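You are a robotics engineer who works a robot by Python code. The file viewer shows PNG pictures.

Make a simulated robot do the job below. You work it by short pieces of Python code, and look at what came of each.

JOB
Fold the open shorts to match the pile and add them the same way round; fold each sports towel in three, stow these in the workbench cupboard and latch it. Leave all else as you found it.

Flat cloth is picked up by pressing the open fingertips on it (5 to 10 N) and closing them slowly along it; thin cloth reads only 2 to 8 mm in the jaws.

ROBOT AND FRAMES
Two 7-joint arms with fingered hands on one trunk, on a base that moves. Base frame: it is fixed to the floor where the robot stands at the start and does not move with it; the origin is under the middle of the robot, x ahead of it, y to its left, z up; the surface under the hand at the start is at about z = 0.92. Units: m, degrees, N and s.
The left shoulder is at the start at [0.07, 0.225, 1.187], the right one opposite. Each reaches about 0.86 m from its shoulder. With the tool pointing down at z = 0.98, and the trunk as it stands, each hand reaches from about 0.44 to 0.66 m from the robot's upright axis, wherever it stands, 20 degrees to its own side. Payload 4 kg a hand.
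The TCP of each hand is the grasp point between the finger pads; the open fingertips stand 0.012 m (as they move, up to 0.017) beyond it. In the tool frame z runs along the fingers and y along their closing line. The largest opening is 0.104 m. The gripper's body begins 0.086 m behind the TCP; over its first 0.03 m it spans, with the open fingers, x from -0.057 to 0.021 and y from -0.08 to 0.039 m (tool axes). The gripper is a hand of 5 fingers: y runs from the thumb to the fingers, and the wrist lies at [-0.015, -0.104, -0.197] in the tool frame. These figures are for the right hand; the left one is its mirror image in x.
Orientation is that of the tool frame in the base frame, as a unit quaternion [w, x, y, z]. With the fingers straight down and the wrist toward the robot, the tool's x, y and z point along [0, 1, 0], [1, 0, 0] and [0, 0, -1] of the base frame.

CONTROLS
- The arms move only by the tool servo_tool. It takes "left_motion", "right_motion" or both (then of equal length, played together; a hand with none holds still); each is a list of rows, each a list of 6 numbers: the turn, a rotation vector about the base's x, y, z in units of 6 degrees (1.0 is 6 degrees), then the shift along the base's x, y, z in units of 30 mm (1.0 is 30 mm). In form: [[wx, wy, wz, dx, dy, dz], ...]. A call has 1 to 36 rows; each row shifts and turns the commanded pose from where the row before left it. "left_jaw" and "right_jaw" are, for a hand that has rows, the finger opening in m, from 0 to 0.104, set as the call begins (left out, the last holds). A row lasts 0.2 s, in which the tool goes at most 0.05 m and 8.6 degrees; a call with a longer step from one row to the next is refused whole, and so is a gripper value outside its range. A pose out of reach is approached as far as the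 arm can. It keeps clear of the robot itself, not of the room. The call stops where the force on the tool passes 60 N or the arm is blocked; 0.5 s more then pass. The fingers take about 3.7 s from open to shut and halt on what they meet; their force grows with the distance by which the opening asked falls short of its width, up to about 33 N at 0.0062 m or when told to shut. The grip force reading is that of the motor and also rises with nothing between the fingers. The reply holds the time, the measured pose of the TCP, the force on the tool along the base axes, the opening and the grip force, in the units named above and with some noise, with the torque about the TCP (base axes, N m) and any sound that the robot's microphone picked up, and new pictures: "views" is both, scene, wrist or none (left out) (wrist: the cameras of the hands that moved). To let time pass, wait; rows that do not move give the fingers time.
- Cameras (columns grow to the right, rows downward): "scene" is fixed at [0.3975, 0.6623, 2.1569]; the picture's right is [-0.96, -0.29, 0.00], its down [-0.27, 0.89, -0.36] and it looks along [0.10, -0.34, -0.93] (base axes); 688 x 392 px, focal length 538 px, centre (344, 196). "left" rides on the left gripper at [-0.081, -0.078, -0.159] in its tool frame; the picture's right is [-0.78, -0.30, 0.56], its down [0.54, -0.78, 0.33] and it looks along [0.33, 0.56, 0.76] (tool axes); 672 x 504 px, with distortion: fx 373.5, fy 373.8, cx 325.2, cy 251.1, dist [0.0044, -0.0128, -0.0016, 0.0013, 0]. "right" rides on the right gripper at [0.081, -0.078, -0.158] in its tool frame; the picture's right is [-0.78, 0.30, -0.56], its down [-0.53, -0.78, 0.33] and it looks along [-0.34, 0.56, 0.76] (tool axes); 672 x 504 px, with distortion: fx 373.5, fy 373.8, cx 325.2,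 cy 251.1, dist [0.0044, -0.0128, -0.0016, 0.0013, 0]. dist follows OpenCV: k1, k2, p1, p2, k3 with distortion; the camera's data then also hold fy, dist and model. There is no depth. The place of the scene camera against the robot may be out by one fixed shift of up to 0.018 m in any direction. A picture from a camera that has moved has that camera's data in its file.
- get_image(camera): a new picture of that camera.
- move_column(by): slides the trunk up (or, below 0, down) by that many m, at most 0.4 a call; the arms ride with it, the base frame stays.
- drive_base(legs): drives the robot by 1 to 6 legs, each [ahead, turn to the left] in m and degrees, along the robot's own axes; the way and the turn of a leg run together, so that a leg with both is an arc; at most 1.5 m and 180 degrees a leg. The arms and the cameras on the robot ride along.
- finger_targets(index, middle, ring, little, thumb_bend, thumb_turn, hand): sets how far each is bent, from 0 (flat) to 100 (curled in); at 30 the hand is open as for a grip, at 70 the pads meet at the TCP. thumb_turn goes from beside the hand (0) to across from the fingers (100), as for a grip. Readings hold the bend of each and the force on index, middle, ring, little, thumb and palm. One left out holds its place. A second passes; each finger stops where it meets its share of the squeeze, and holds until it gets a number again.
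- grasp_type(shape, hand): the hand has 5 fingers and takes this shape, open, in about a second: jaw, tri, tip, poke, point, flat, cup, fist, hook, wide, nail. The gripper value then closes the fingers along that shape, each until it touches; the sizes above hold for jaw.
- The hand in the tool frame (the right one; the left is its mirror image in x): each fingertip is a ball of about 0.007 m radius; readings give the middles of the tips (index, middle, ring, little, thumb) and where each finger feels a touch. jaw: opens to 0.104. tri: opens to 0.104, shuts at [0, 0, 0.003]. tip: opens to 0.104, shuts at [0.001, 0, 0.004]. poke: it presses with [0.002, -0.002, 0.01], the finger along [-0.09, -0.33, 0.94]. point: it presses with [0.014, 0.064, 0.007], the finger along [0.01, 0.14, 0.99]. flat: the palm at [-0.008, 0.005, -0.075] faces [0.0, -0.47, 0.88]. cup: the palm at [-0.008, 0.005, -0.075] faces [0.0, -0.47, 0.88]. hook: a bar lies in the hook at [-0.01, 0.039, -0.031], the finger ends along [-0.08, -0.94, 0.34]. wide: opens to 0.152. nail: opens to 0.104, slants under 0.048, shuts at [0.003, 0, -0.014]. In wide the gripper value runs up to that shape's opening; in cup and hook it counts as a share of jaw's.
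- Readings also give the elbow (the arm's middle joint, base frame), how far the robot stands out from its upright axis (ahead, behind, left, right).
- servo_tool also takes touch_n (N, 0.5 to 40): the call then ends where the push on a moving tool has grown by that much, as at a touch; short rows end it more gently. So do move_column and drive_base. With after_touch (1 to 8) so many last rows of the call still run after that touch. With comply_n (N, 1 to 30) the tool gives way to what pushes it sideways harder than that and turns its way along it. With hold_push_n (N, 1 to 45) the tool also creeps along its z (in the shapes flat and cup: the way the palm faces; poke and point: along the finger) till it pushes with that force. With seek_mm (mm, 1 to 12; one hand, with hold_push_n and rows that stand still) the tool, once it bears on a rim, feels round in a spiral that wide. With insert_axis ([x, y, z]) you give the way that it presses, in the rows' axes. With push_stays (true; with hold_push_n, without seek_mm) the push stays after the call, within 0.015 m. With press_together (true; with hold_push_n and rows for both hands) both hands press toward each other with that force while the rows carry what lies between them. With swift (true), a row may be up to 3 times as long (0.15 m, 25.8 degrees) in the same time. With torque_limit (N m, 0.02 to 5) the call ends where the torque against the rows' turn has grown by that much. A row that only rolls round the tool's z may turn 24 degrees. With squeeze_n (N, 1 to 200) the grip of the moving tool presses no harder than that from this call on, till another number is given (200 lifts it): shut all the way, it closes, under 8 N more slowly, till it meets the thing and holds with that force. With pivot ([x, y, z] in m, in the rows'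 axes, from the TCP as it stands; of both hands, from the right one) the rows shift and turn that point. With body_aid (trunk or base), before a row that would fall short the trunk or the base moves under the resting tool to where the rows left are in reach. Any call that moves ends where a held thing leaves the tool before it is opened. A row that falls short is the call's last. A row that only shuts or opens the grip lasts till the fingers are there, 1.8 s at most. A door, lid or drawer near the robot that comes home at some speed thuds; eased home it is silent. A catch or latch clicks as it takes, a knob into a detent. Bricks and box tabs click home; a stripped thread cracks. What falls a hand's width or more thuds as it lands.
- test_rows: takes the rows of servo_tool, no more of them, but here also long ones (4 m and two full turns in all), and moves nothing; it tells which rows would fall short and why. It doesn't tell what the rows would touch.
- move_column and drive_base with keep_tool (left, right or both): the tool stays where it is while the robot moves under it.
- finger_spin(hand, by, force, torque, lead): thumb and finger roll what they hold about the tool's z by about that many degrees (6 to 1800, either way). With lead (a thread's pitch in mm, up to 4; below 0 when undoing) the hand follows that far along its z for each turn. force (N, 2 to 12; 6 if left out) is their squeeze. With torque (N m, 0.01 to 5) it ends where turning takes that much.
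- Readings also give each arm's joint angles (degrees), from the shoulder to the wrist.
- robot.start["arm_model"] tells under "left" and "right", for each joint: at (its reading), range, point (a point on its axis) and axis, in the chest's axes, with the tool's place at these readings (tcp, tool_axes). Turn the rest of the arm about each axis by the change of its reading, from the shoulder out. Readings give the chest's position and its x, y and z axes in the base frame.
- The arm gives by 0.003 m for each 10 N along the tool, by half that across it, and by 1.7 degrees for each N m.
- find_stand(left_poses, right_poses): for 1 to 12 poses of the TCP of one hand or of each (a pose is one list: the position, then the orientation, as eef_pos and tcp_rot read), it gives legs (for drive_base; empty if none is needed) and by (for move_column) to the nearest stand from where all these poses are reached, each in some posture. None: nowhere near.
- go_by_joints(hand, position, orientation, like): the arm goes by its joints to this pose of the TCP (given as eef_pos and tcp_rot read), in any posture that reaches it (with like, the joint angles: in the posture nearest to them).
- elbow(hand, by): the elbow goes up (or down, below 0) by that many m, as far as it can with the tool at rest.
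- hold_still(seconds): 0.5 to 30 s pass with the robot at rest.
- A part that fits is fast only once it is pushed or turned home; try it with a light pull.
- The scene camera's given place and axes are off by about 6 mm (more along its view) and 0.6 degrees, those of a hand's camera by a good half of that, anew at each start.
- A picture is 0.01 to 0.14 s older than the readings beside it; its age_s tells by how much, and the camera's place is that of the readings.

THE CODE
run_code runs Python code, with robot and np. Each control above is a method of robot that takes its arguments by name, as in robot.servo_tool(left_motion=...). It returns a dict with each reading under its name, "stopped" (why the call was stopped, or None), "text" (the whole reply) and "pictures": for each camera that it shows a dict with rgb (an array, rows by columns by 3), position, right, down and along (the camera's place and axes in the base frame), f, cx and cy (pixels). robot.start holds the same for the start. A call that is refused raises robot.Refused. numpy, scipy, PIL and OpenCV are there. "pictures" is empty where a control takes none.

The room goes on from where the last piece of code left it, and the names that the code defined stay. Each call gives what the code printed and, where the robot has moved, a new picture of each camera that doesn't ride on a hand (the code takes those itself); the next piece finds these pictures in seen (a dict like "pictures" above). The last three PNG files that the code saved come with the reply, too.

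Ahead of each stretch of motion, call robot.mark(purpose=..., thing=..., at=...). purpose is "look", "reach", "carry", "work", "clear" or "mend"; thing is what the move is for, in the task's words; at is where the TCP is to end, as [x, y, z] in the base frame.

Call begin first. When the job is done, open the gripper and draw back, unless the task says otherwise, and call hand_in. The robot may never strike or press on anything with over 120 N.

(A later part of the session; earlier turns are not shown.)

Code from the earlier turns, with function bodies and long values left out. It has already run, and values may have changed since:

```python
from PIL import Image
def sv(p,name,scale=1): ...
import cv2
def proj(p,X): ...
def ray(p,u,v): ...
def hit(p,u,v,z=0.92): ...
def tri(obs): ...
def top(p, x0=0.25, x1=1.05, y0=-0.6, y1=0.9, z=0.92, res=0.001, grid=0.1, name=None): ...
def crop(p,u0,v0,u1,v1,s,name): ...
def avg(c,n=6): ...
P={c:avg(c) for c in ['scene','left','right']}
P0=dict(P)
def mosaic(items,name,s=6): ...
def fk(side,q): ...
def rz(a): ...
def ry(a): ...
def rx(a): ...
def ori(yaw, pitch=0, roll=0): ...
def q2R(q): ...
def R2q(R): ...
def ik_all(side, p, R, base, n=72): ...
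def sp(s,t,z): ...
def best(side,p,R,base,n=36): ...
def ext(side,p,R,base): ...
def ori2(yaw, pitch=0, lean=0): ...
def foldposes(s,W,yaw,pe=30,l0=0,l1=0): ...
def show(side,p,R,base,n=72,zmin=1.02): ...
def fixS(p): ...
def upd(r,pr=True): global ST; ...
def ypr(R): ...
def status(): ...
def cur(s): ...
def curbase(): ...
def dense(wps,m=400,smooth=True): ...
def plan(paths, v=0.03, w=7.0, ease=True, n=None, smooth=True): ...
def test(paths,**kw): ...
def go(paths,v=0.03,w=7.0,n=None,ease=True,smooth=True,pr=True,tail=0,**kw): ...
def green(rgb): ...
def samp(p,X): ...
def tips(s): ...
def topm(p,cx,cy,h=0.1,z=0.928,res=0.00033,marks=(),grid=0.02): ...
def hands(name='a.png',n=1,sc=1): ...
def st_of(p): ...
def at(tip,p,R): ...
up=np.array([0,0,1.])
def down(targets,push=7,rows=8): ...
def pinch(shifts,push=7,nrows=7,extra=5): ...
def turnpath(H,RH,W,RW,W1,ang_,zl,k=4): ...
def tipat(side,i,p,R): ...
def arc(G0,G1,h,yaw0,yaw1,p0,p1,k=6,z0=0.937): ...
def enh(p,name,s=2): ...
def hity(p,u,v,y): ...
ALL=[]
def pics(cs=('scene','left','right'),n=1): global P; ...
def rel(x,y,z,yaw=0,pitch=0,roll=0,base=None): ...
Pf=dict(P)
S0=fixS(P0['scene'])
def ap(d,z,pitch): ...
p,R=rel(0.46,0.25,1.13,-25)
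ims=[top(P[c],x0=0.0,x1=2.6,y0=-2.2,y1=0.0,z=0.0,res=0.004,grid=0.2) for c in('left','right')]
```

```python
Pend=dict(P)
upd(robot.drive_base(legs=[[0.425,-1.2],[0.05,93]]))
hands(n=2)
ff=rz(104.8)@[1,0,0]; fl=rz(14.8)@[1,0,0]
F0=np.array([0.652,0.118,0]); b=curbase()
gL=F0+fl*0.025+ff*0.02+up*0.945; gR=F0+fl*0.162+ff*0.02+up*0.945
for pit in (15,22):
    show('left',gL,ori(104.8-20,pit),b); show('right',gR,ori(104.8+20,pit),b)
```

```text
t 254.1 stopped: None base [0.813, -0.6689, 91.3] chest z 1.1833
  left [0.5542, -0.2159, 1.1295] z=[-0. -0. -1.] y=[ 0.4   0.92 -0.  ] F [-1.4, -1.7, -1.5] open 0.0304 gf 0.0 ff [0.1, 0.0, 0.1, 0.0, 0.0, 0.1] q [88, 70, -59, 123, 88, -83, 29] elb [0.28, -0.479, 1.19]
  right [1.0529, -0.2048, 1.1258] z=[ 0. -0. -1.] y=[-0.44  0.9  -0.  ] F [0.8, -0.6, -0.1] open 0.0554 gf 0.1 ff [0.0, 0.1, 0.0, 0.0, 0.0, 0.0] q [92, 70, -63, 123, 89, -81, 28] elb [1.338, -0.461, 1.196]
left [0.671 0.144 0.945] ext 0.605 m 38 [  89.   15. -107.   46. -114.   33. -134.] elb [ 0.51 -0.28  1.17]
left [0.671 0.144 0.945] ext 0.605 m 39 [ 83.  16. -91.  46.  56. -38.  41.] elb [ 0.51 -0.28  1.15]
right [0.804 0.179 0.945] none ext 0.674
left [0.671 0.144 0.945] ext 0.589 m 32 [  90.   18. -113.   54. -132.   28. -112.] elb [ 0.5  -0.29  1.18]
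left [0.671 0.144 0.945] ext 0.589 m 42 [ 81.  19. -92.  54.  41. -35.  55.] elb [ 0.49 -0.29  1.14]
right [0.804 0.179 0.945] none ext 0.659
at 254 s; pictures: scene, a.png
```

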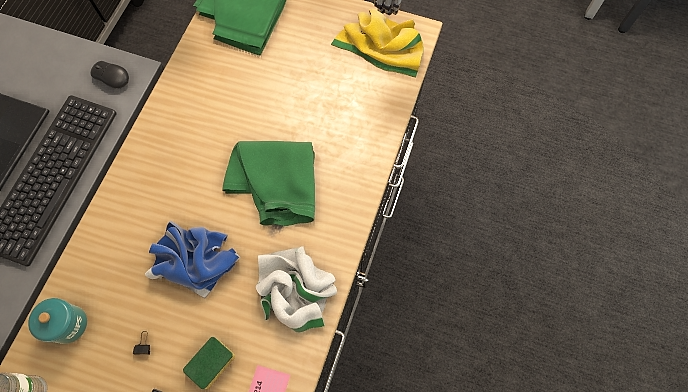

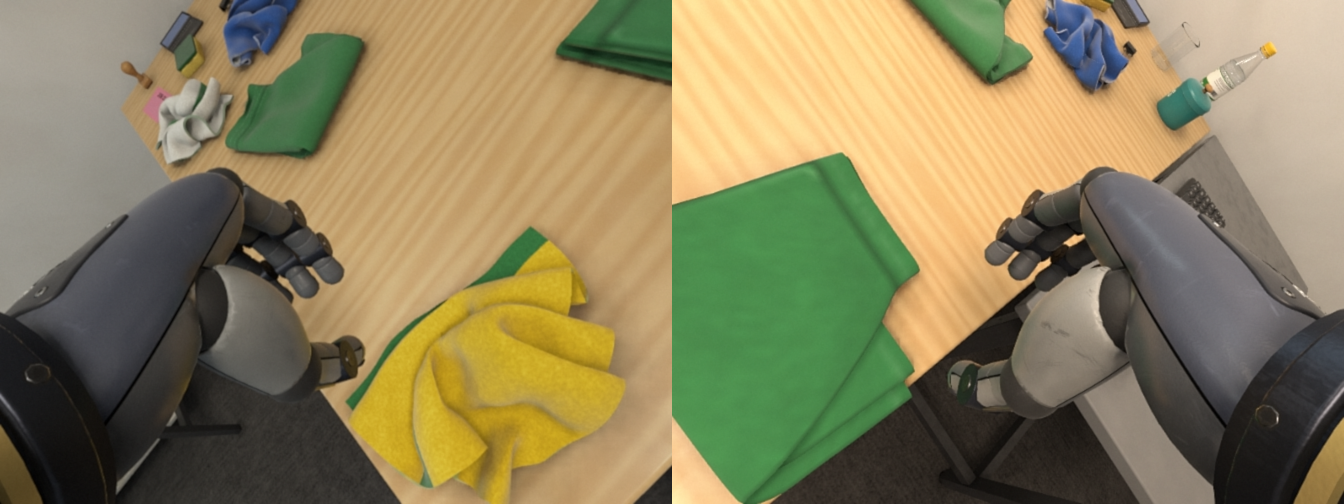

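```python
for h in (97,99,101):
    bb=(b[0],b[1],h,1.17)
    print(h,[round(ext(s,g,ori(104.8+a,20),bb),3) for s,g,a in(('left',gL,-20),('right',gR,16))])
Rr=P['right']; Ppile=dict(P)
print('A',tri([(Rr,170,153),(P0['right'],342.1,124.6),(S0,260.2,48.6),(Pf['right'],280+150/7,50+292/7)]))
print('B',tri([(Rr,246,271),(P0['right'],368.9,73),(S0,212.4,33.7),(Pf['right'],280+497/7,50+100/7)]))
print('C1',tri([(Rr,242,370),(P0['right'],403.6,76.1),(Pf['right'],280+790/7,50+230/7)]))
a=top(Rr,x0=0.8,x1=1.15,y0=-0.42,y1=-0.05,z=0.946,res=0.0005,grid=0.05); c=top(Pend['left'],x0=0.8,x1=1.15,y0=-0.42,y1=-0.05,z=0.946,res=0.0005,grid=0.05)
Image.fromarray(np.hstack([a,c])).save('a.png')
```

```text
97 [np.float64(0.615), np.float64(0.634)]
99 [np.float64(0.623), np.float64(0.626)]
101 [np.float64(0.631), np.float64(0.618)]
A (array([ 0.87122369, -0.11443822,  0.94442777]), [0.005492512623695003, 0.0011273769295224749, 0.003328761464399286, 0.0020000103013569762])
B (array([ 1.01133507, -0.1190388 ,  0.94617144]), [0.006783655703795334, 0.0020688301097890236, 0.0034645839555331143, 0.0036412141267830934])
C1 (array([ 1.08348241, -0.1806314 ,  0.94440122]), [0.00539438114920138, 0.003447320313766085, 0.0020719740772355776])
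at 254 s; pictures: a.png
```

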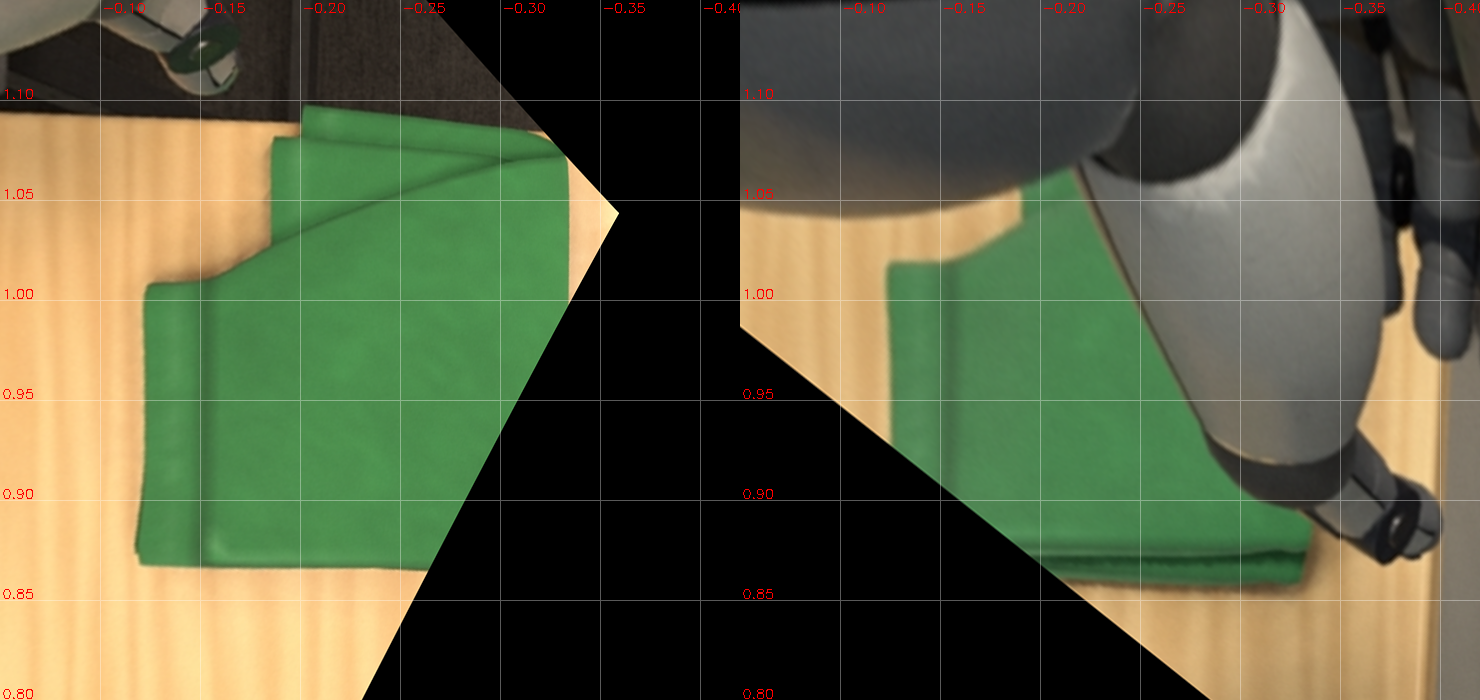

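```python
upd(robot.drive_base(legs=[[0.006,8]]),False)
RLg=ori(104.8-20,20); RRg=ori(104.8+17,20)
robot.mark(purpose='reach',thing='folded shorts, folded edge',at=gL.tolist())
pl=[(gL-ff*0.10+up*0.11-fl*0.03,ori(82,14)),(gL-ff*0.02+up*0.045,RLg)]; pr=[(gR-ff*0.10+up*0.11+fl*0.04,ori(122,14)),(gR-ff*0.02+up*0.045,RRg)]
r=test({'left':pl+[(gL,RLg)],'right':pr+[(gR,RRg)]},v=0.035)
if 'every row' in r['text']:
    go({'left':pl,'right':pr},v=0.035,left_jaw=0.045,right_jaw=0.045); hands(n=2)
    Image.fromarray(np.hstack([topm(P['left'],0.70,0.15,z=0.94,marks=tips('left')),topm(P['right'],0.78,0.17,z=0.94,marks=tips('right'))])).save('b.png')
```

```text
17 rows: every row is in reach
left fingertips at the last pose, as now bent (base frame): [[0.679, 0.165, 0.949], [0.662, 0.166, 0.949], [0.646, 0.167, 0.953], [0.629, 0.167, 0.965], [0.669, 0.123, 0.935]]
right fingertips at the last pose, as now bent (base frame): [[0.78, 0.204, 0.953], [0.794, 0.214, 0.954], [0.809, 0.221, 0.957], [0.823, 0.227, 0.969], [0.82, 0.151, 0.93]]
t 259.4 stopped: None base [0.8107, -0.6615, 99.2] chest z 1.1834
  left [0.6762, 0.1245, 0.9902] z=[ 0.04  0.34 -0.94] y=[0.09 0.94 0.34] F [-1.9, -0.5, -0.8] open 0.0439 gf 0.0 ff [0.0, 0.0, 0.0, 0.0, 0.0, 0.1] q [79, 8, -75, 50, 42, -44, 38] elb [0.502, -0.314, 1.127]
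  right [0.8087, 0.1592, 0.9906] z=[-0.18  0.29 -0.94] y=[-0.49  0.8   0.34] F [1.3, -0.1, 1.3] open 0.0446 gf 0.1 ff [0.1, 0.0, 0.0, 0.0, 0.0, 0.0] q [78, 21, -70, 50, 65, -38, 6] elb [1.073, -0.237, 1.122]
at 259 s; pictures: scene, a.png, b.png
```

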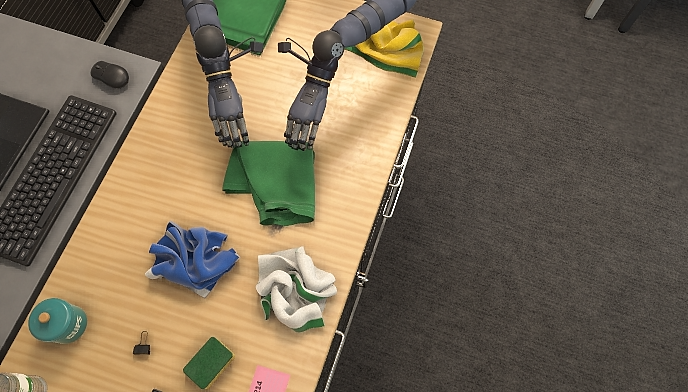

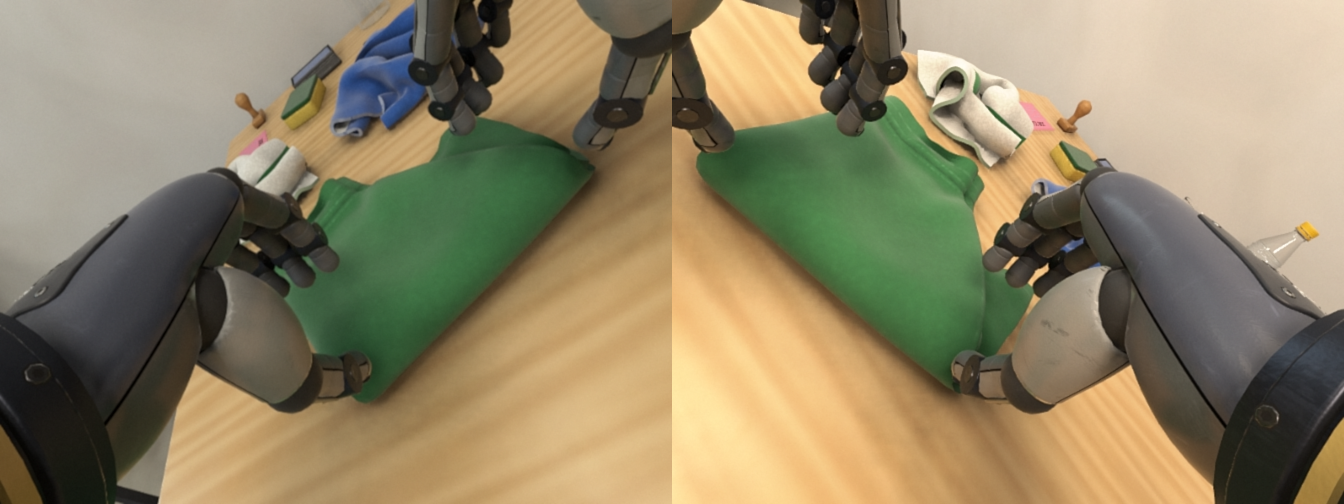

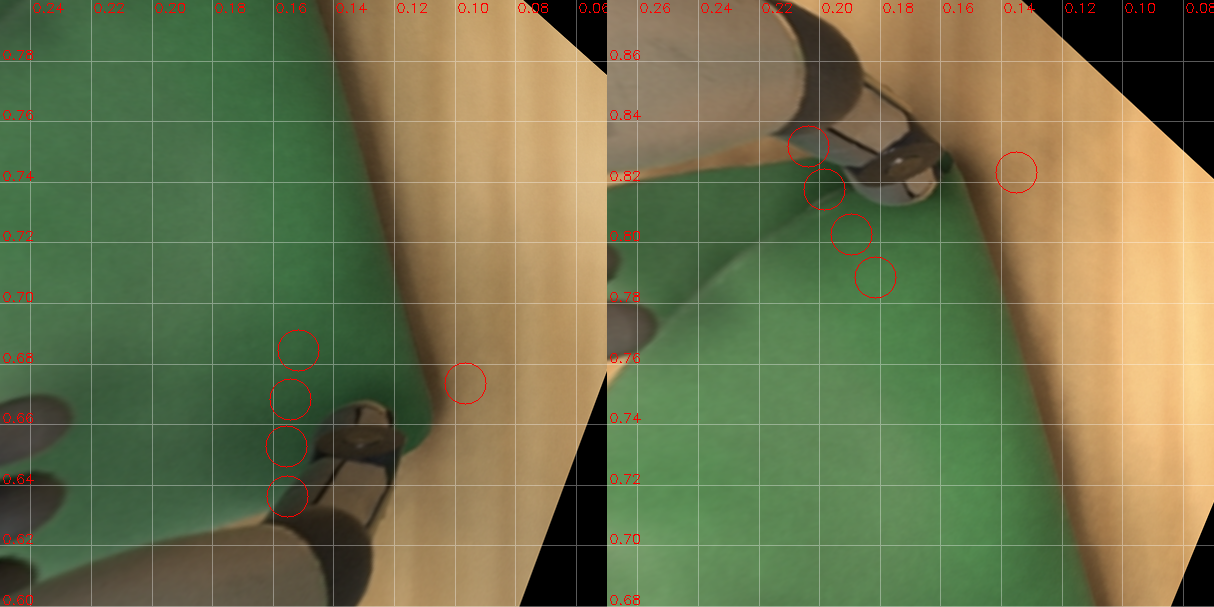

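```python
pL,RL=cur('left'); pR,RR=cur('right')
pL=np.array([pL[0]+0.001,pL[1]+0.004,0.9418]); pR=np.array([pR[0]-0.006,pR[1]+0.006,0.9418])
go({'left':[(pL,RL)],'right':[(pR,RR)]},v=0.014); print(tips('left'),tips('right'))
dL=rz(84.8)@[1,0,0]; dR=rz(121.8)@[1,0,0]
robot.mark(purpose='work',thing='folded shorts, grip the folded edge',at=(pL+dL*0.018).tolist())
go({'left':[(pL+dL*0.018-up*0.004,RL)],'right':[(pR+ff*0.018-up*0.004,RR)]},n=7,ease=False,tail=4,left_jaw=0,right_jaw=0)
hands(n=2)
```

```text
t 261.0 stopped: None base [0.8107, -0.6615, 99.2] chest z 1.1834
  left [0.6764, 0.1278, 0.9422] z=[ 0.04  0.34 -0.94] y=[0.09 0.94 0.34] F [-0.1, -1.8, 0.8] open 0.0439 gf 0.0 ff [0.0, 0.1, 0.1, 0.1, 0.5, 0.0] q [75, 6, -75, 45, 39, -39, 39] elb [0.514, -0.316, 1.104]
  right [0.8022, 0.1651, 0.9423] z=[-0.18  0.29 -0.94] y=[-0.49  0.8   0.34] F [2.2, 0.3, 2.5] open 0.0446 gf 0.1 ff [0.1, 0.0, 0.0, 0.0, 1.7, 0.0] q [74, 18, -69, 44, 66, -33, 2] elb [1.054, -0.239, 1.101]
[[0.6857 0.1569 0.9483]
 [0.6684 0.1573 0.9477]
 [0.6527 0.1588 0.9523]
 [0.6362 0.1583 0.9637]
 [0.674  0.1013 0.9293]] [[0.782  0.1872 0.9489]
 [0.796  0.1952 0.9481]
 [0.8111 0.2041 0.9526]
 [0.8253 0.2093 0.9644]
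 [0.8165 0.1408 0.9288]]
t 263.9 stopped: None base [0.8107, -0.6615, 99.3] chest z 1.1834
  left [0.6791, 0.1468, 0.9417] z=[ 0.04  0.35 -0.94] y=[0.09 0.93 0.35] F [0.0, -0.4, 4.3] open 0.0 gf 33.0 ff [0.1, 0.0, 0.0, 0.0, 0.0, 0.0] q [77, 0, -74, 32, 44, -34, 31] elb [0.548, -0.309, 1.112]
  right [0.7965, 0.1813, 0.9426] z=[-0.18  0.3  -0.94] y=[-0.49  0.8   0.35] F [2.7, -1.9, 7.3] open 0.0 gf 33.4 ff [0.0, 0.1, 0.0, 0.0, 0.1, 0.0] q [75, 12, -66, 32, 73, -31, -10] elb [1.02, -0.236, 1.108]
at 264 s; pictures: scene, a.png
```

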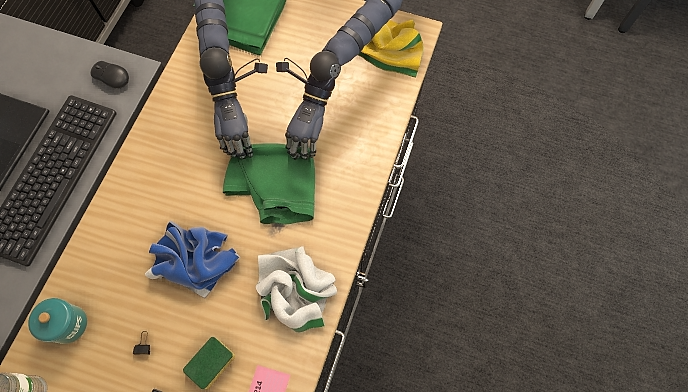

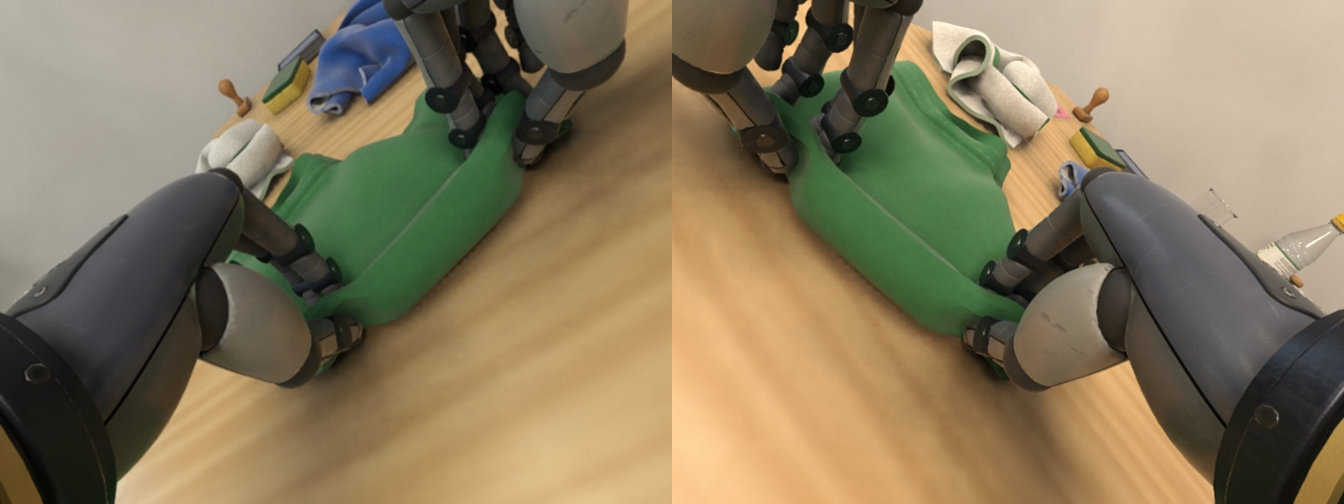

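```python
pL,RL=cur('left'); pR,RR=cur('right')
def both(cen,yaw,pitch,sep,toeL=20,toeR=17):
    l=rz(yaw-90)@[1,0,0]; cen=np.array(cen,float)
    return (cen-l*sep/2,ori(yaw-toeL,pitch)),(cen+l*sep/2,ori(yaw+toeR,pitch))
cen=(pL+pR)/2; SEP=np.linalg.norm(pR-pL); yaw0=np.degrees(np.arctan2(*(pR-pL)[1::-1]))+90; print(cen,SEP,yaw0)
robot.mark(purpose='carry',thing='folded shorts onto the pile',at=[0.91,-0.31,0.975])
a1,b1=both(cen+up*0.03-ff*0.005,yaw0,20,SEP); a2,b2=both(cen+up*0.10-ff*0.02,yaw0,20,SEP)
go({'left':[a1,a2],'right':[b1,b2]},v=0.015)
hands(n=2); crop(P['scene'],190,90,350,240,6,'b.png')
```

```text
[0.7378  0.16405 0.94215] 0.12236756106092818 106.37632819122761
t 266.9 stopped: None base [0.8107, -0.6615, 99.2] chest z 1.1835
  left [0.6838, 0.1281, 1.0382] z=[ 0.01  0.34 -0.94] y=[0.06 0.94 0.34] F [0.1, -2.1, -3.0] open 0.0 gf 32.9 ff [0.0, 0.0, 0.0, 0.0, 0.1, 0.0] q [84, 5, -73, 49, 42, -49, 38] elb [0.513, -0.308, 1.153]
  right [0.8021, 0.1638, 1.0365] z=[-0.19  0.28 -0.94] y=[-0.52  0.79  0.34] F [-0.3, 0.3, 1.2] open 0.0 gf 33.5 ff [0.1, 0.0, 0.0, 0.0, 0.0, 0.1] q [82, 19, -68, 47, 70, -42, 1] elb [1.062, -0.231, 1.148]
at 267 s; pictures: scene, a.png, b.png
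```

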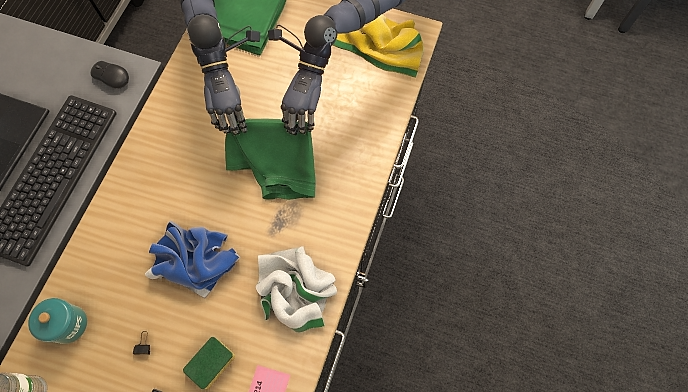

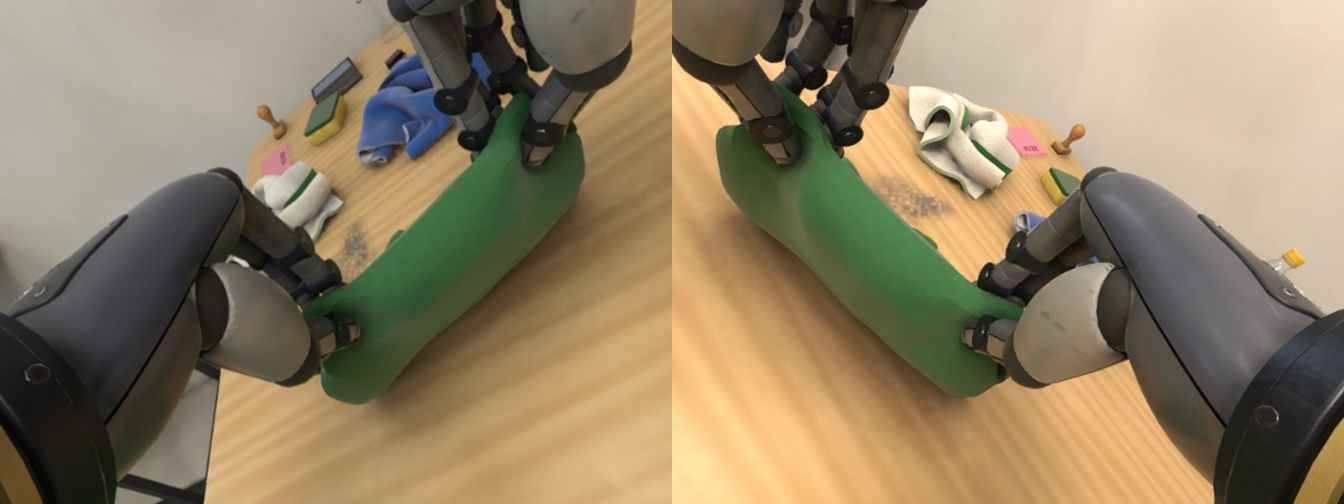

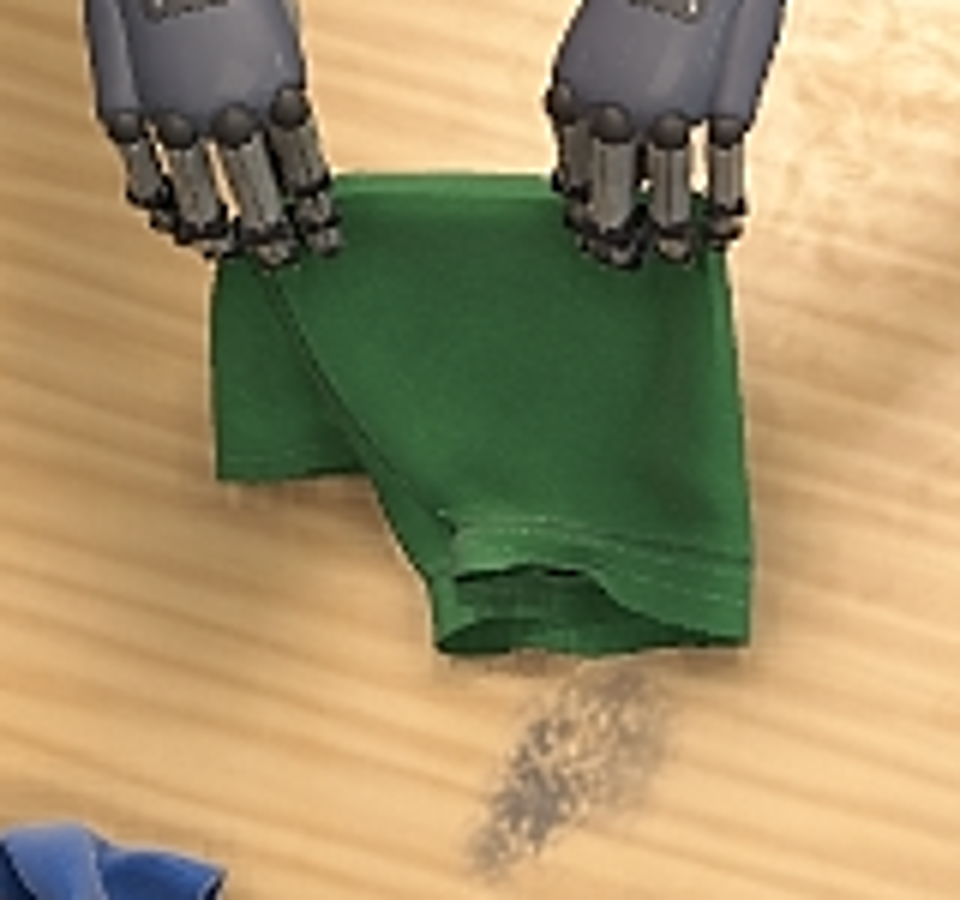

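```python
pL,RL=cur('left'); pR,RR=cur('right'); cen=(pL+pR)/2
a1,b1=both(cen+up*0.10-ff*0.03,yaw0,22,SEP)
go({'left':[a1],'right':[b1]},v=0.02,pr=False)
pics(('scene',),2); crop(P['scene'],190,60,350,220,6,'b.png')
b=curbase(); cen=(cur('left')[0]+cur('right')[0])/2
def after(b,legs):
    x,y,h=b[:3]
    for d,t in legs:
        ch=d if abs(t)<1e-6 else d*np.sin(np.radians(t)/2)/(np.radians(t)/2)
        x+=ch*np.cos(np.radians(h+t/2)); y+=ch*np.sin(np.radians(h+t/2)); h+=t
    return (x,y,h,b[3])
for legs in ([[-0.16,-13]],[[-0.17,-15]],[[-0.19,-15]]):
    b2=after(b,legs); c2=rz(b2[2]-b[2])@(cen-[b[0],b[1],0])+[b2[0],b2[1],0]; print(legs,np.round(b2,3),c2.round(3))
    for s,(p,R) in zip(('left','right'),both([0.963,-0.304,0.975],89.4,42,SEP)): show(s,p,R,b2)
```

```text
[[-0.16, -13]] [ 0.818 -0.821 86.2    1.183] [ 0.935 -0.049  1.137]
left [ 0.902 -0.303  0.975] ext 0.350 m 23 [ 61.  23. -89. 121. -16. -81.  83.] elb [ 0.51 -0.46  1.03]
right [ 1.024 -0.305  0.975] ext 0.300 m 12 [ 103.   61. -135.  132.  152.   52.  -62.] elb [ 1.34 -0.62  1.21]
right [ 1.024 -0.305  0.975] ext 0.300 m 12 [  96.   64. -126.  132.  -26.  -50.  113.] elb [ 1.35 -0.63  1.19]
[[-0.17, -15]] [ 0.816 -0.831 84.2    1.183] [ 0.959 -0.064  1.137]
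left [ 0.902 -0.303  0.975] ext 0.351 m 23 [ 62.  25. -88. 121. -15. -81.  84.] elb [ 0.51 -0.46  1.04]
right [ 1.024 -0.305  0.975] ext 0.316 m 11 [ 100.   58. -131.  128.  153.   50.  -62.] elb [ 1.34 -0.63  1.2 ]
right [ 1.024 -0.305  0.975] ext 0.316 m 16 [ 100.   58. -131.  128.  -27.  -50.  118.] elb [ 1.34 -0.63  1.2 ]
[[-0.19, -15]] [ 0.816 -0.851 84.2    1.183] [ 0.96  -0.084  1.137]
left [ 0.902 -0.303  0.975] ext 0.365 m 26 [ 58.  25. -83. 118. -15. -76.  80.] elb [ 0.5  -0.48  1.02]
right [ 1.024 -0.305  0.975] ext 0.334 m 11 [ 105.   54. -136.  125.  153.   50.  -56.] elb [ 1.32 -0.63  1.22]
right [ 1.024 -0.305  0.975] ext 0.334 m 19 [  93.   59. -121.  125.  -24.  -46.  113.] elb [ 1.34 -0.65  1.18]
at 271 s; pictures: scene, b.png
```

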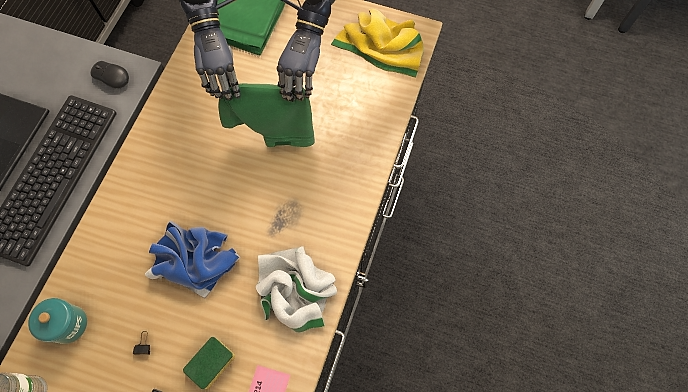

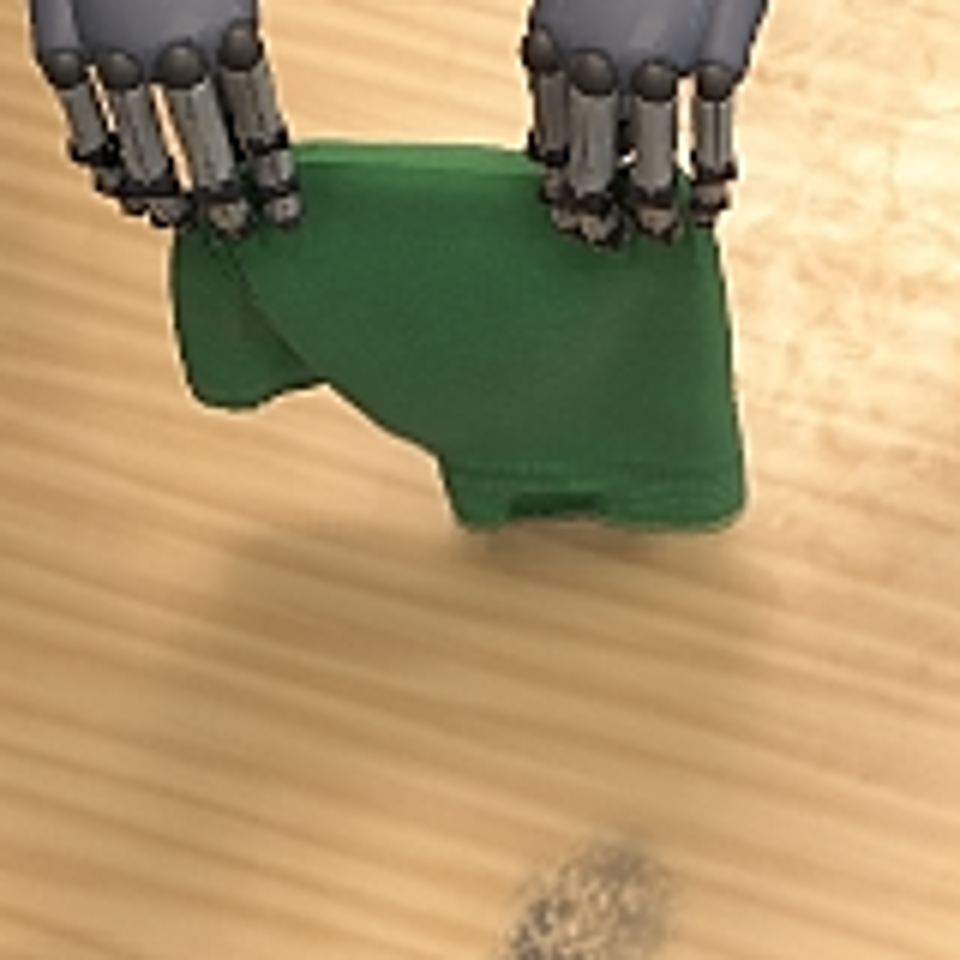

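```python
upd(robot.drive_base(legs=[[-0.18,-15.2]]))
def lay(ws): 
    o=[both(c,89.4,p,SEP) for c,p in ws]; return {'left':[x[0] for x in o],'right':[x[1] for x in o]}
XC=0.963
path=lay([([XC,-0.12,1.075],28),([XC,-0.185,1.025],35),([XC,-0.25,0.995],40),([XC,-0.304,0.975],42)])
test(path,v=0.015)
hands(n=2); crop(P['scene'],150,0,330,140,6,'b.png')
```

```text
t 273.1 stopped: None base [0.8184, -0.8491, 84.1] chest z 1.183
  left [0.9023, -0.0806, 1.137] z=[ 0.12  0.35 -0.93] y=[0.3  0.88 0.37] F [-1.7, -0.9, -2.5] open 0.0 gf 33.2 ff [0.0, 0.1, 0.1, 0.0, 0.0, 0.0] q [91, 9, -72, 59, 46, -59, 41] elb [0.601, -0.425, 1.197]
  right [1.0252, -0.0793, 1.1378] z=[-0.12  0.36 -0.93] y=[-0.29  0.88  0.38] F [0.7, -1.5, -0.2] open 0.0 gf 32.8 ff [0.0, 0.0, 0.0, 0.0, 0.1, 0.0] q [90, 26, -68, 60, 69, -50, 10] elb [1.206, -0.511, 1.189]
22 rows: every row is in reach
left fingertips at the last pose, as now bent (base frame): [[0.911, -0.299, 0.975], [0.894, -0.293, 0.973], [0.876, -0.293, 0.974], [0.86, -0.295, 0.985], [0.903, -0.311, 0.965]]
right fingertips at the last pose, as now bent (base frame): [[1.015, -0.299, 0.975], [1.033, -0.295, 0.973], [1.051, -0.297, 0.975], [1.067, -0.3, 0.985], [1.027, -0.313, 0.963]]
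at 277 s; pictures: scene, a.png, b.png
```

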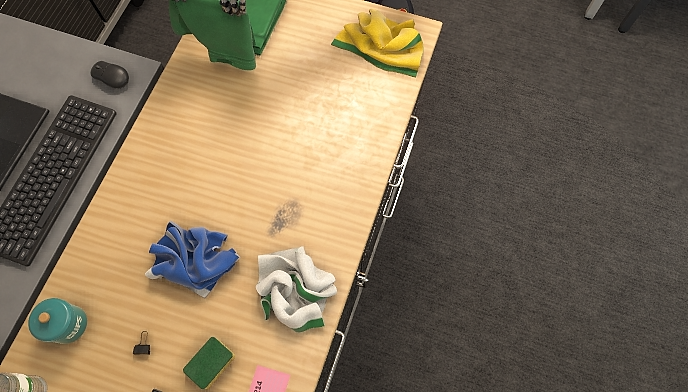

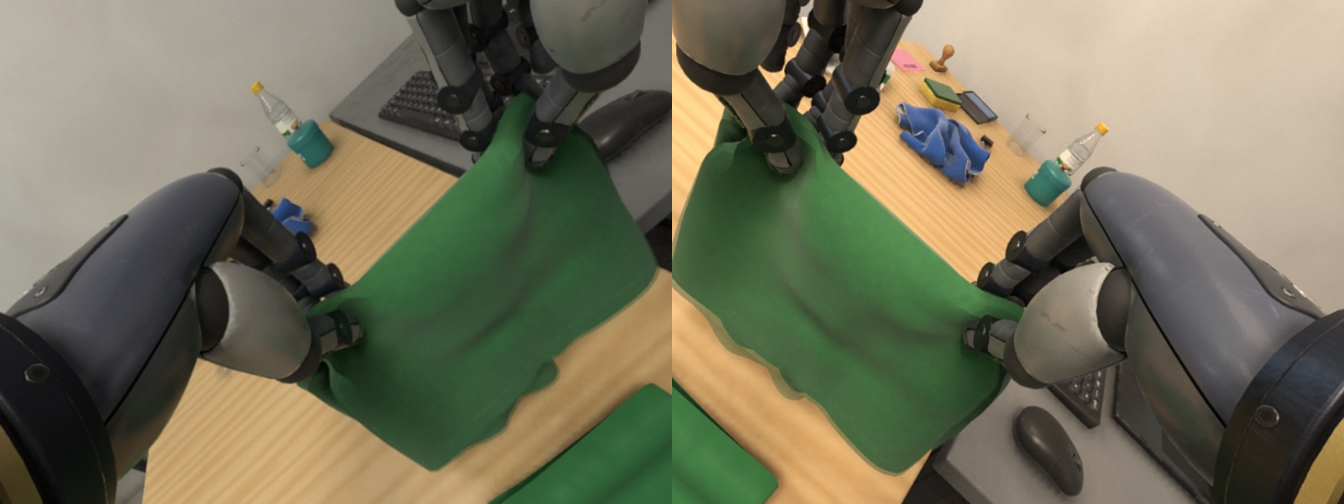

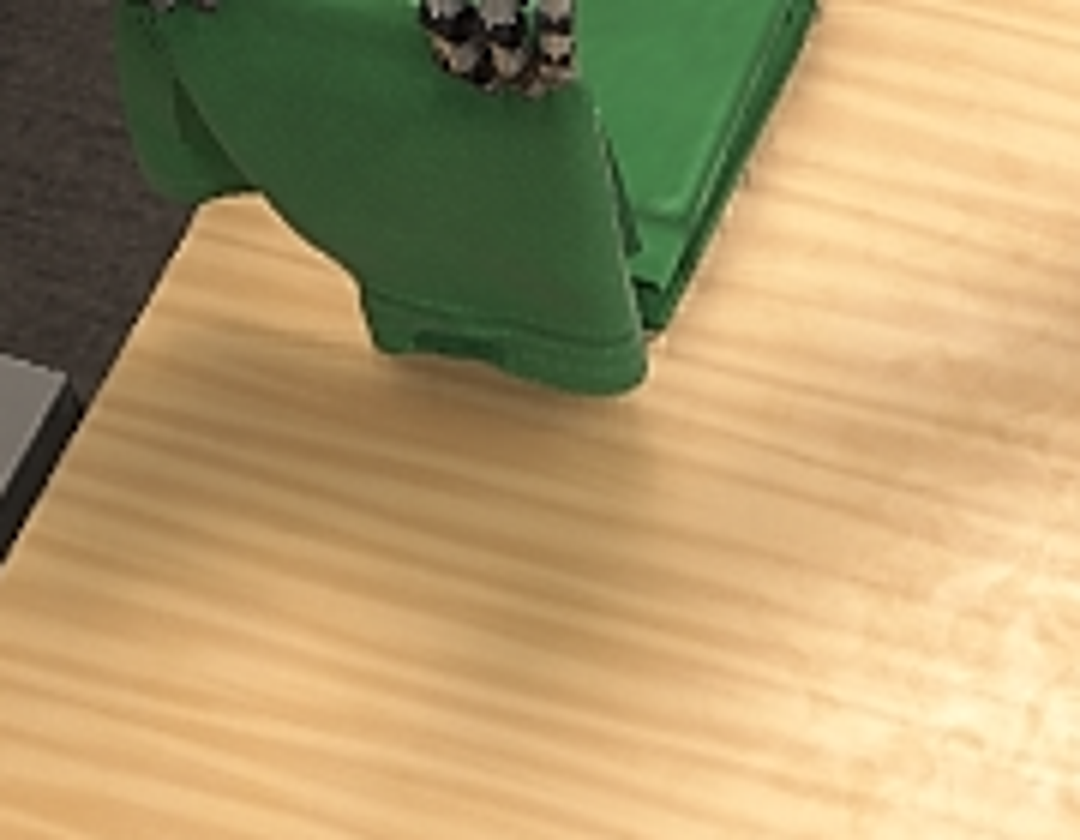

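```python
L=P['left'];Rr=P['right'];S=P['scene']
print('side hem',tri([(L,660,268),(Rr,223,473)]))
print('centre hem',tri([(L,433,470),(S,150+640/6,252/6)]))
print('bump',tri([(L,556,372),(Rr,120,395)]))
for uv in [(150+645/6,385/6),(150+385/6,352/6)]:
    for z in (0.95,0.97): print(uv,z,hit(S,*uv,z).round(3))
```

```text
side hem (array([ 1.05302218, -0.10965177,  1.02547742]), [0.0014400435934714027, 0.0014400435934713884])
centre hem (array([ 0.87010456, -0.09539305,  0.99708183]), [0.0006092878618867727, 0.0006092878618869119])
bump (array([ 0.97520268, -0.09508988,  0.9871938 ]), [0.000748139098125821, 0.0007481390981258029])
(257.5, 64.16666666666667) 0.95 [ 0.862 -0.061  0.95 ]
(257.5, 64.16666666666667) 0.97 [ 0.854 -0.049  0.97 ]
(214.16666666666669, 58.666666666666664) 0.95 [ 0.979 -0.044  0.95 ]
(214.16666666666669, 58.666666666666664) 0.97 [ 0.969 -0.032  0.97 ]
at 277 s; pictures: none, as the robot has not moved
```

```python
path=lay([([XC,-0.09,1.10],25),([XC,-0.118,1.055],30),([XC,-0.18,1.02],36),([XC,-0.235,1.0],40)])
go(path,v=0.013)
hands(n=2); crop(P['scene'],150,0,330,140,6,'b.png')
```

```text
t 281.3 stopped: None base [0.8184, -0.849, 84.1] chest z 1.1827
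  left [0.9021, -0.2349, 1.0001] z=[ 0.23  0.6  -0.77] y=[0.27 0.72 0.64] F [-1.8, -0.6, -1.5] open 0.0 gf 33.2 ff [0.1, 0.0, 0.1, 0.0, 0.0, 0.0] q [64, 25, -78, 108, -5, -68, 76] elb [0.509, -0.466, 1.053]
  right [1.0243, -0.2362, 1.0] z=[-0.18  0.62 -0.77] y=[-0.22  0.73  0.64] F [0.9, 1.6, 1.1] open 0.0 gf 32.7 ff [0.0, 0.1, 0.1, 0.1, 0.0, 0.1] q [50, 51, -58, 113, 12, -37, 57] elb [1.311, -0.653, 1.048]
at 281 s; pictures: scene, a.png, b.png
```

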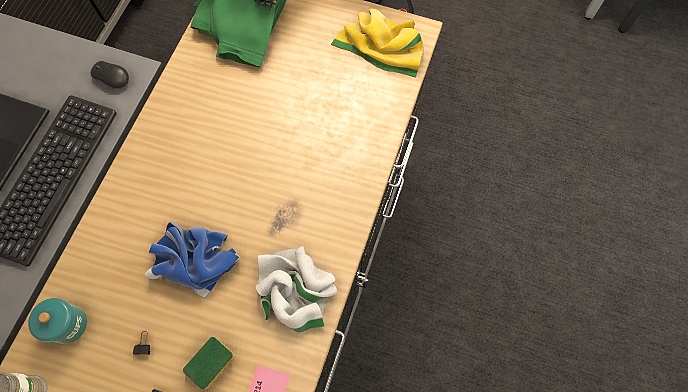

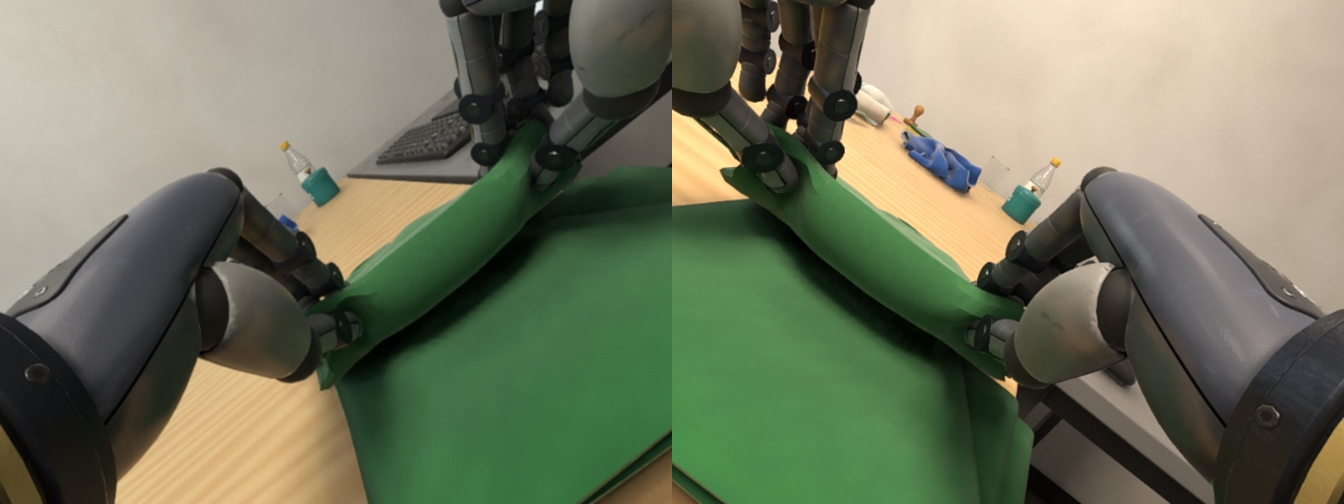

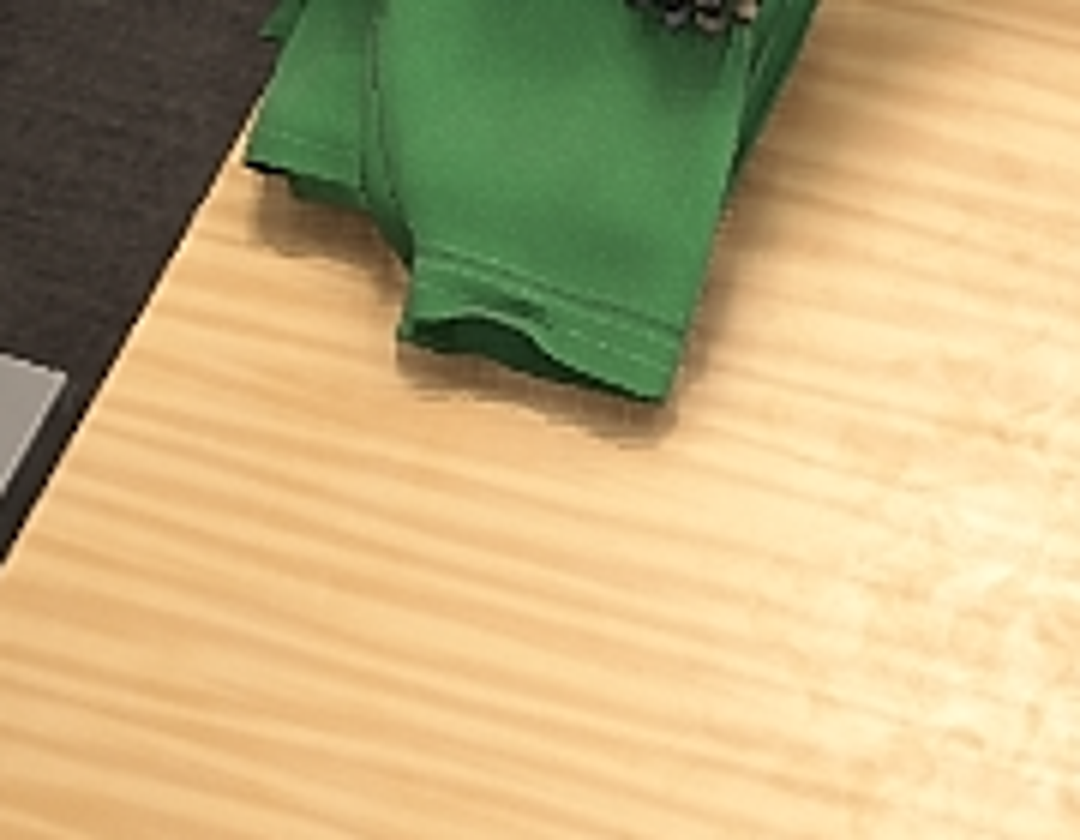

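```python
S=P['scene']
for uv in [(150+665/6,400/6),(150+400/6,340/6),(150+245/6,163/6)]: print(hit(S,*uv,0.962).round(3))
path=lay([([XC+0.008,-0.275,0.985],42),([XC+0.01,-0.303,0.972],43)])
go(path,v=0.01)
hands(n=2); top(P['scene'],0.8,1.15,-0.35,0.0,z=0.962,res=0.0005,grid=0.05,name='b.png');
```

```text
[ 0.846 -0.049  0.962]
[ 0.969 -0.044  0.962]
[ 1.071 -0.113  0.962]
t 283.6 stopped: None base [0.8184, -0.849, 84.1] chest z 1.1832
  left [0.9111, -0.302, 0.9725] z=[ 0.24  0.64 -0.73] y=[0.26 0.69 0.68] F [-1.2, 1.4, 0.0] open 0.0 gf 33.0 ff [0.0, 0.0, 0.0, 0.0, 0.1, 0.0] q [57, 24, -83, 117, -18, -76, 80] elb [0.514, -0.483, 1.018]
  right [1.034, -0.3031, 0.9728] z=[-0.19  0.65 -0.73] y=[-0.21  0.71  0.68] F [2.2, 1.9, 5.0] open 0.0 gf 33.3 ff [0.0, 0.0, 0.0, 0.1, 0.0, 0.0] q [34, 58, -52, 124, -5, -36, 68] elb [1.331, -0.716, 1.033]
at 286 s; pictures: scene, a.png, b.png
```

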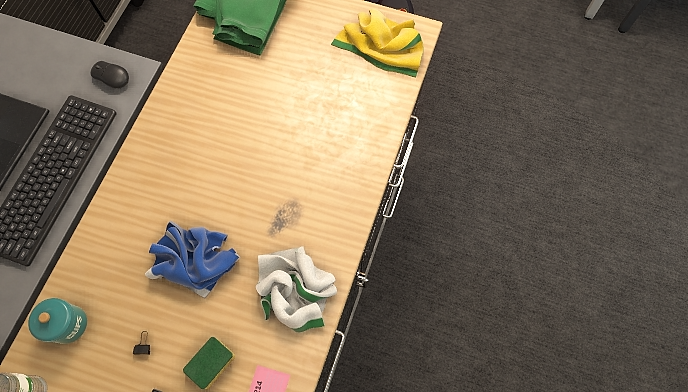

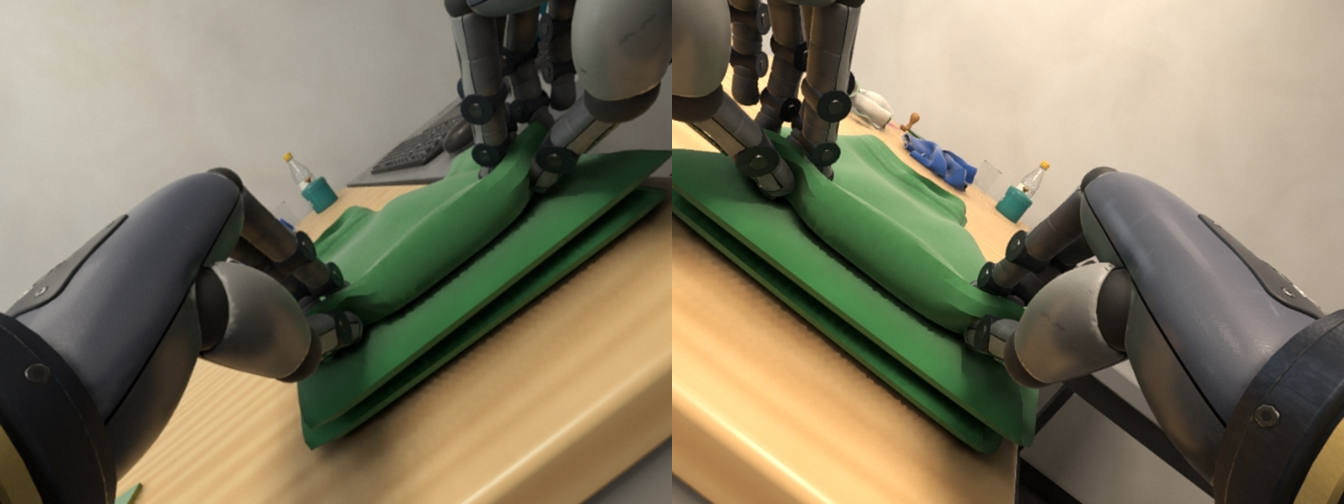

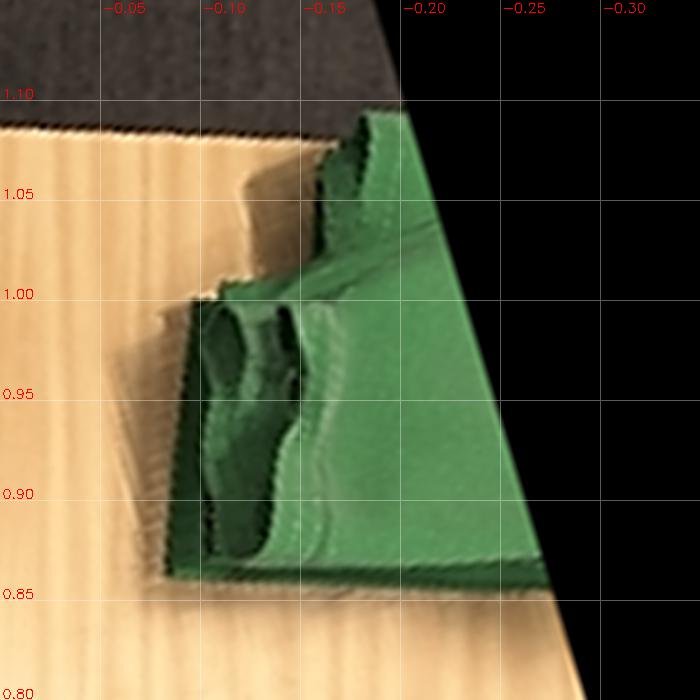

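```python
path=lay([([XC+0.01,-0.309,0.974],43)]); go(path,n=2,ease=False,pr=False)
robot.mark(purpose='clear',thing='shorts on the pile',at=[0.88,-0.36,1.08])
path=lay([([XC+0.01,-0.309,0.983],43)]); go(path,n=4,ease=False,pr=False,left_jaw=0.028,right_jaw=0.028,tail=1)
o1=both([XC+0.01,-0.35,0.988],89.4,42,SEP); o2=both([XC,-0.36,1.05],89.4,30,SEP+0.06); o3=both([XC-0.03,-0.33,1.12],89.4,10,SEP+0.2,25,25)
path={'left':[o1[0],o2[0],o3[0]],'right':[o1[1],o2[1],o3[1]]}
r=test(path,v=0.02)
if 'every row' in r['text']: go(path,v=0.02)
hands(n=2); top(P['scene'],0.8,1.15,-0.35,0.0,z=0.962,res=0.0005,grid=0.05,name='b.png');
a=top(P['left'],x0=0.8,x1=1.15,y0=-0.42,y1=-0.05,z=0.962,res=0.0005,grid=0.05); c=top(P['right'],x0=0.8,x1=1.15,y0=-0.42,y1=-0.05,z=0.962,res=0.0005,grid=0.05)
Image.fromarray(np.hstack([a,c])).save('c.png')
```

```text
15 rows: every row is in reach
left fingertips at the last pose, as now bent (base frame): [[0.786, -0.311, 1.119], [0.771, -0.304, 1.119], [0.755, -0.297, 1.123], [0.743, -0.29, 1.136], [0.762, -0.348, 1.113]]
right fingertips at the last pose, as now bent (base frame): [[1.08, -0.314, 1.12], [1.095, -0.307, 1.12], [1.11, -0.3, 1.124], [1.124, -0.295, 1.136], [1.102, -0.35, 1.113]]
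t 291.1 stopped: None base [0.8184, -0.849, 84.1] chest z 1.1821
  left [0.7709, -0.328, 1.1204] z=[ 0.07  0.16 -0.98] y=[0.43 0.89 0.17] F [-0.2, -1.1, -1.7] open 0.0287 gf 0.1 ff [0.1, 0.0, 0.0, 0.0, 0.0, 0.0] q [76, 38, -49, 122, 57, -95, 48] elb [0.439, -0.473, 1.127]
  right [1.0936, -0.3314, 1.12] z=[-0.07  0.16 -0.98] y=[-0.4   0.9   0.18] F [2.0, -0.5, 0.8] open 0.0294 gf 0.1 ff [0.0, 0.0, 0.1, 0.0, 0.0, 0.1] q [76, 61, -51, 113, 78, -73, 20] elb [1.345, -0.658, 1.152]
at 291 s; pictures: scene, a.png, b.png, c.png
```

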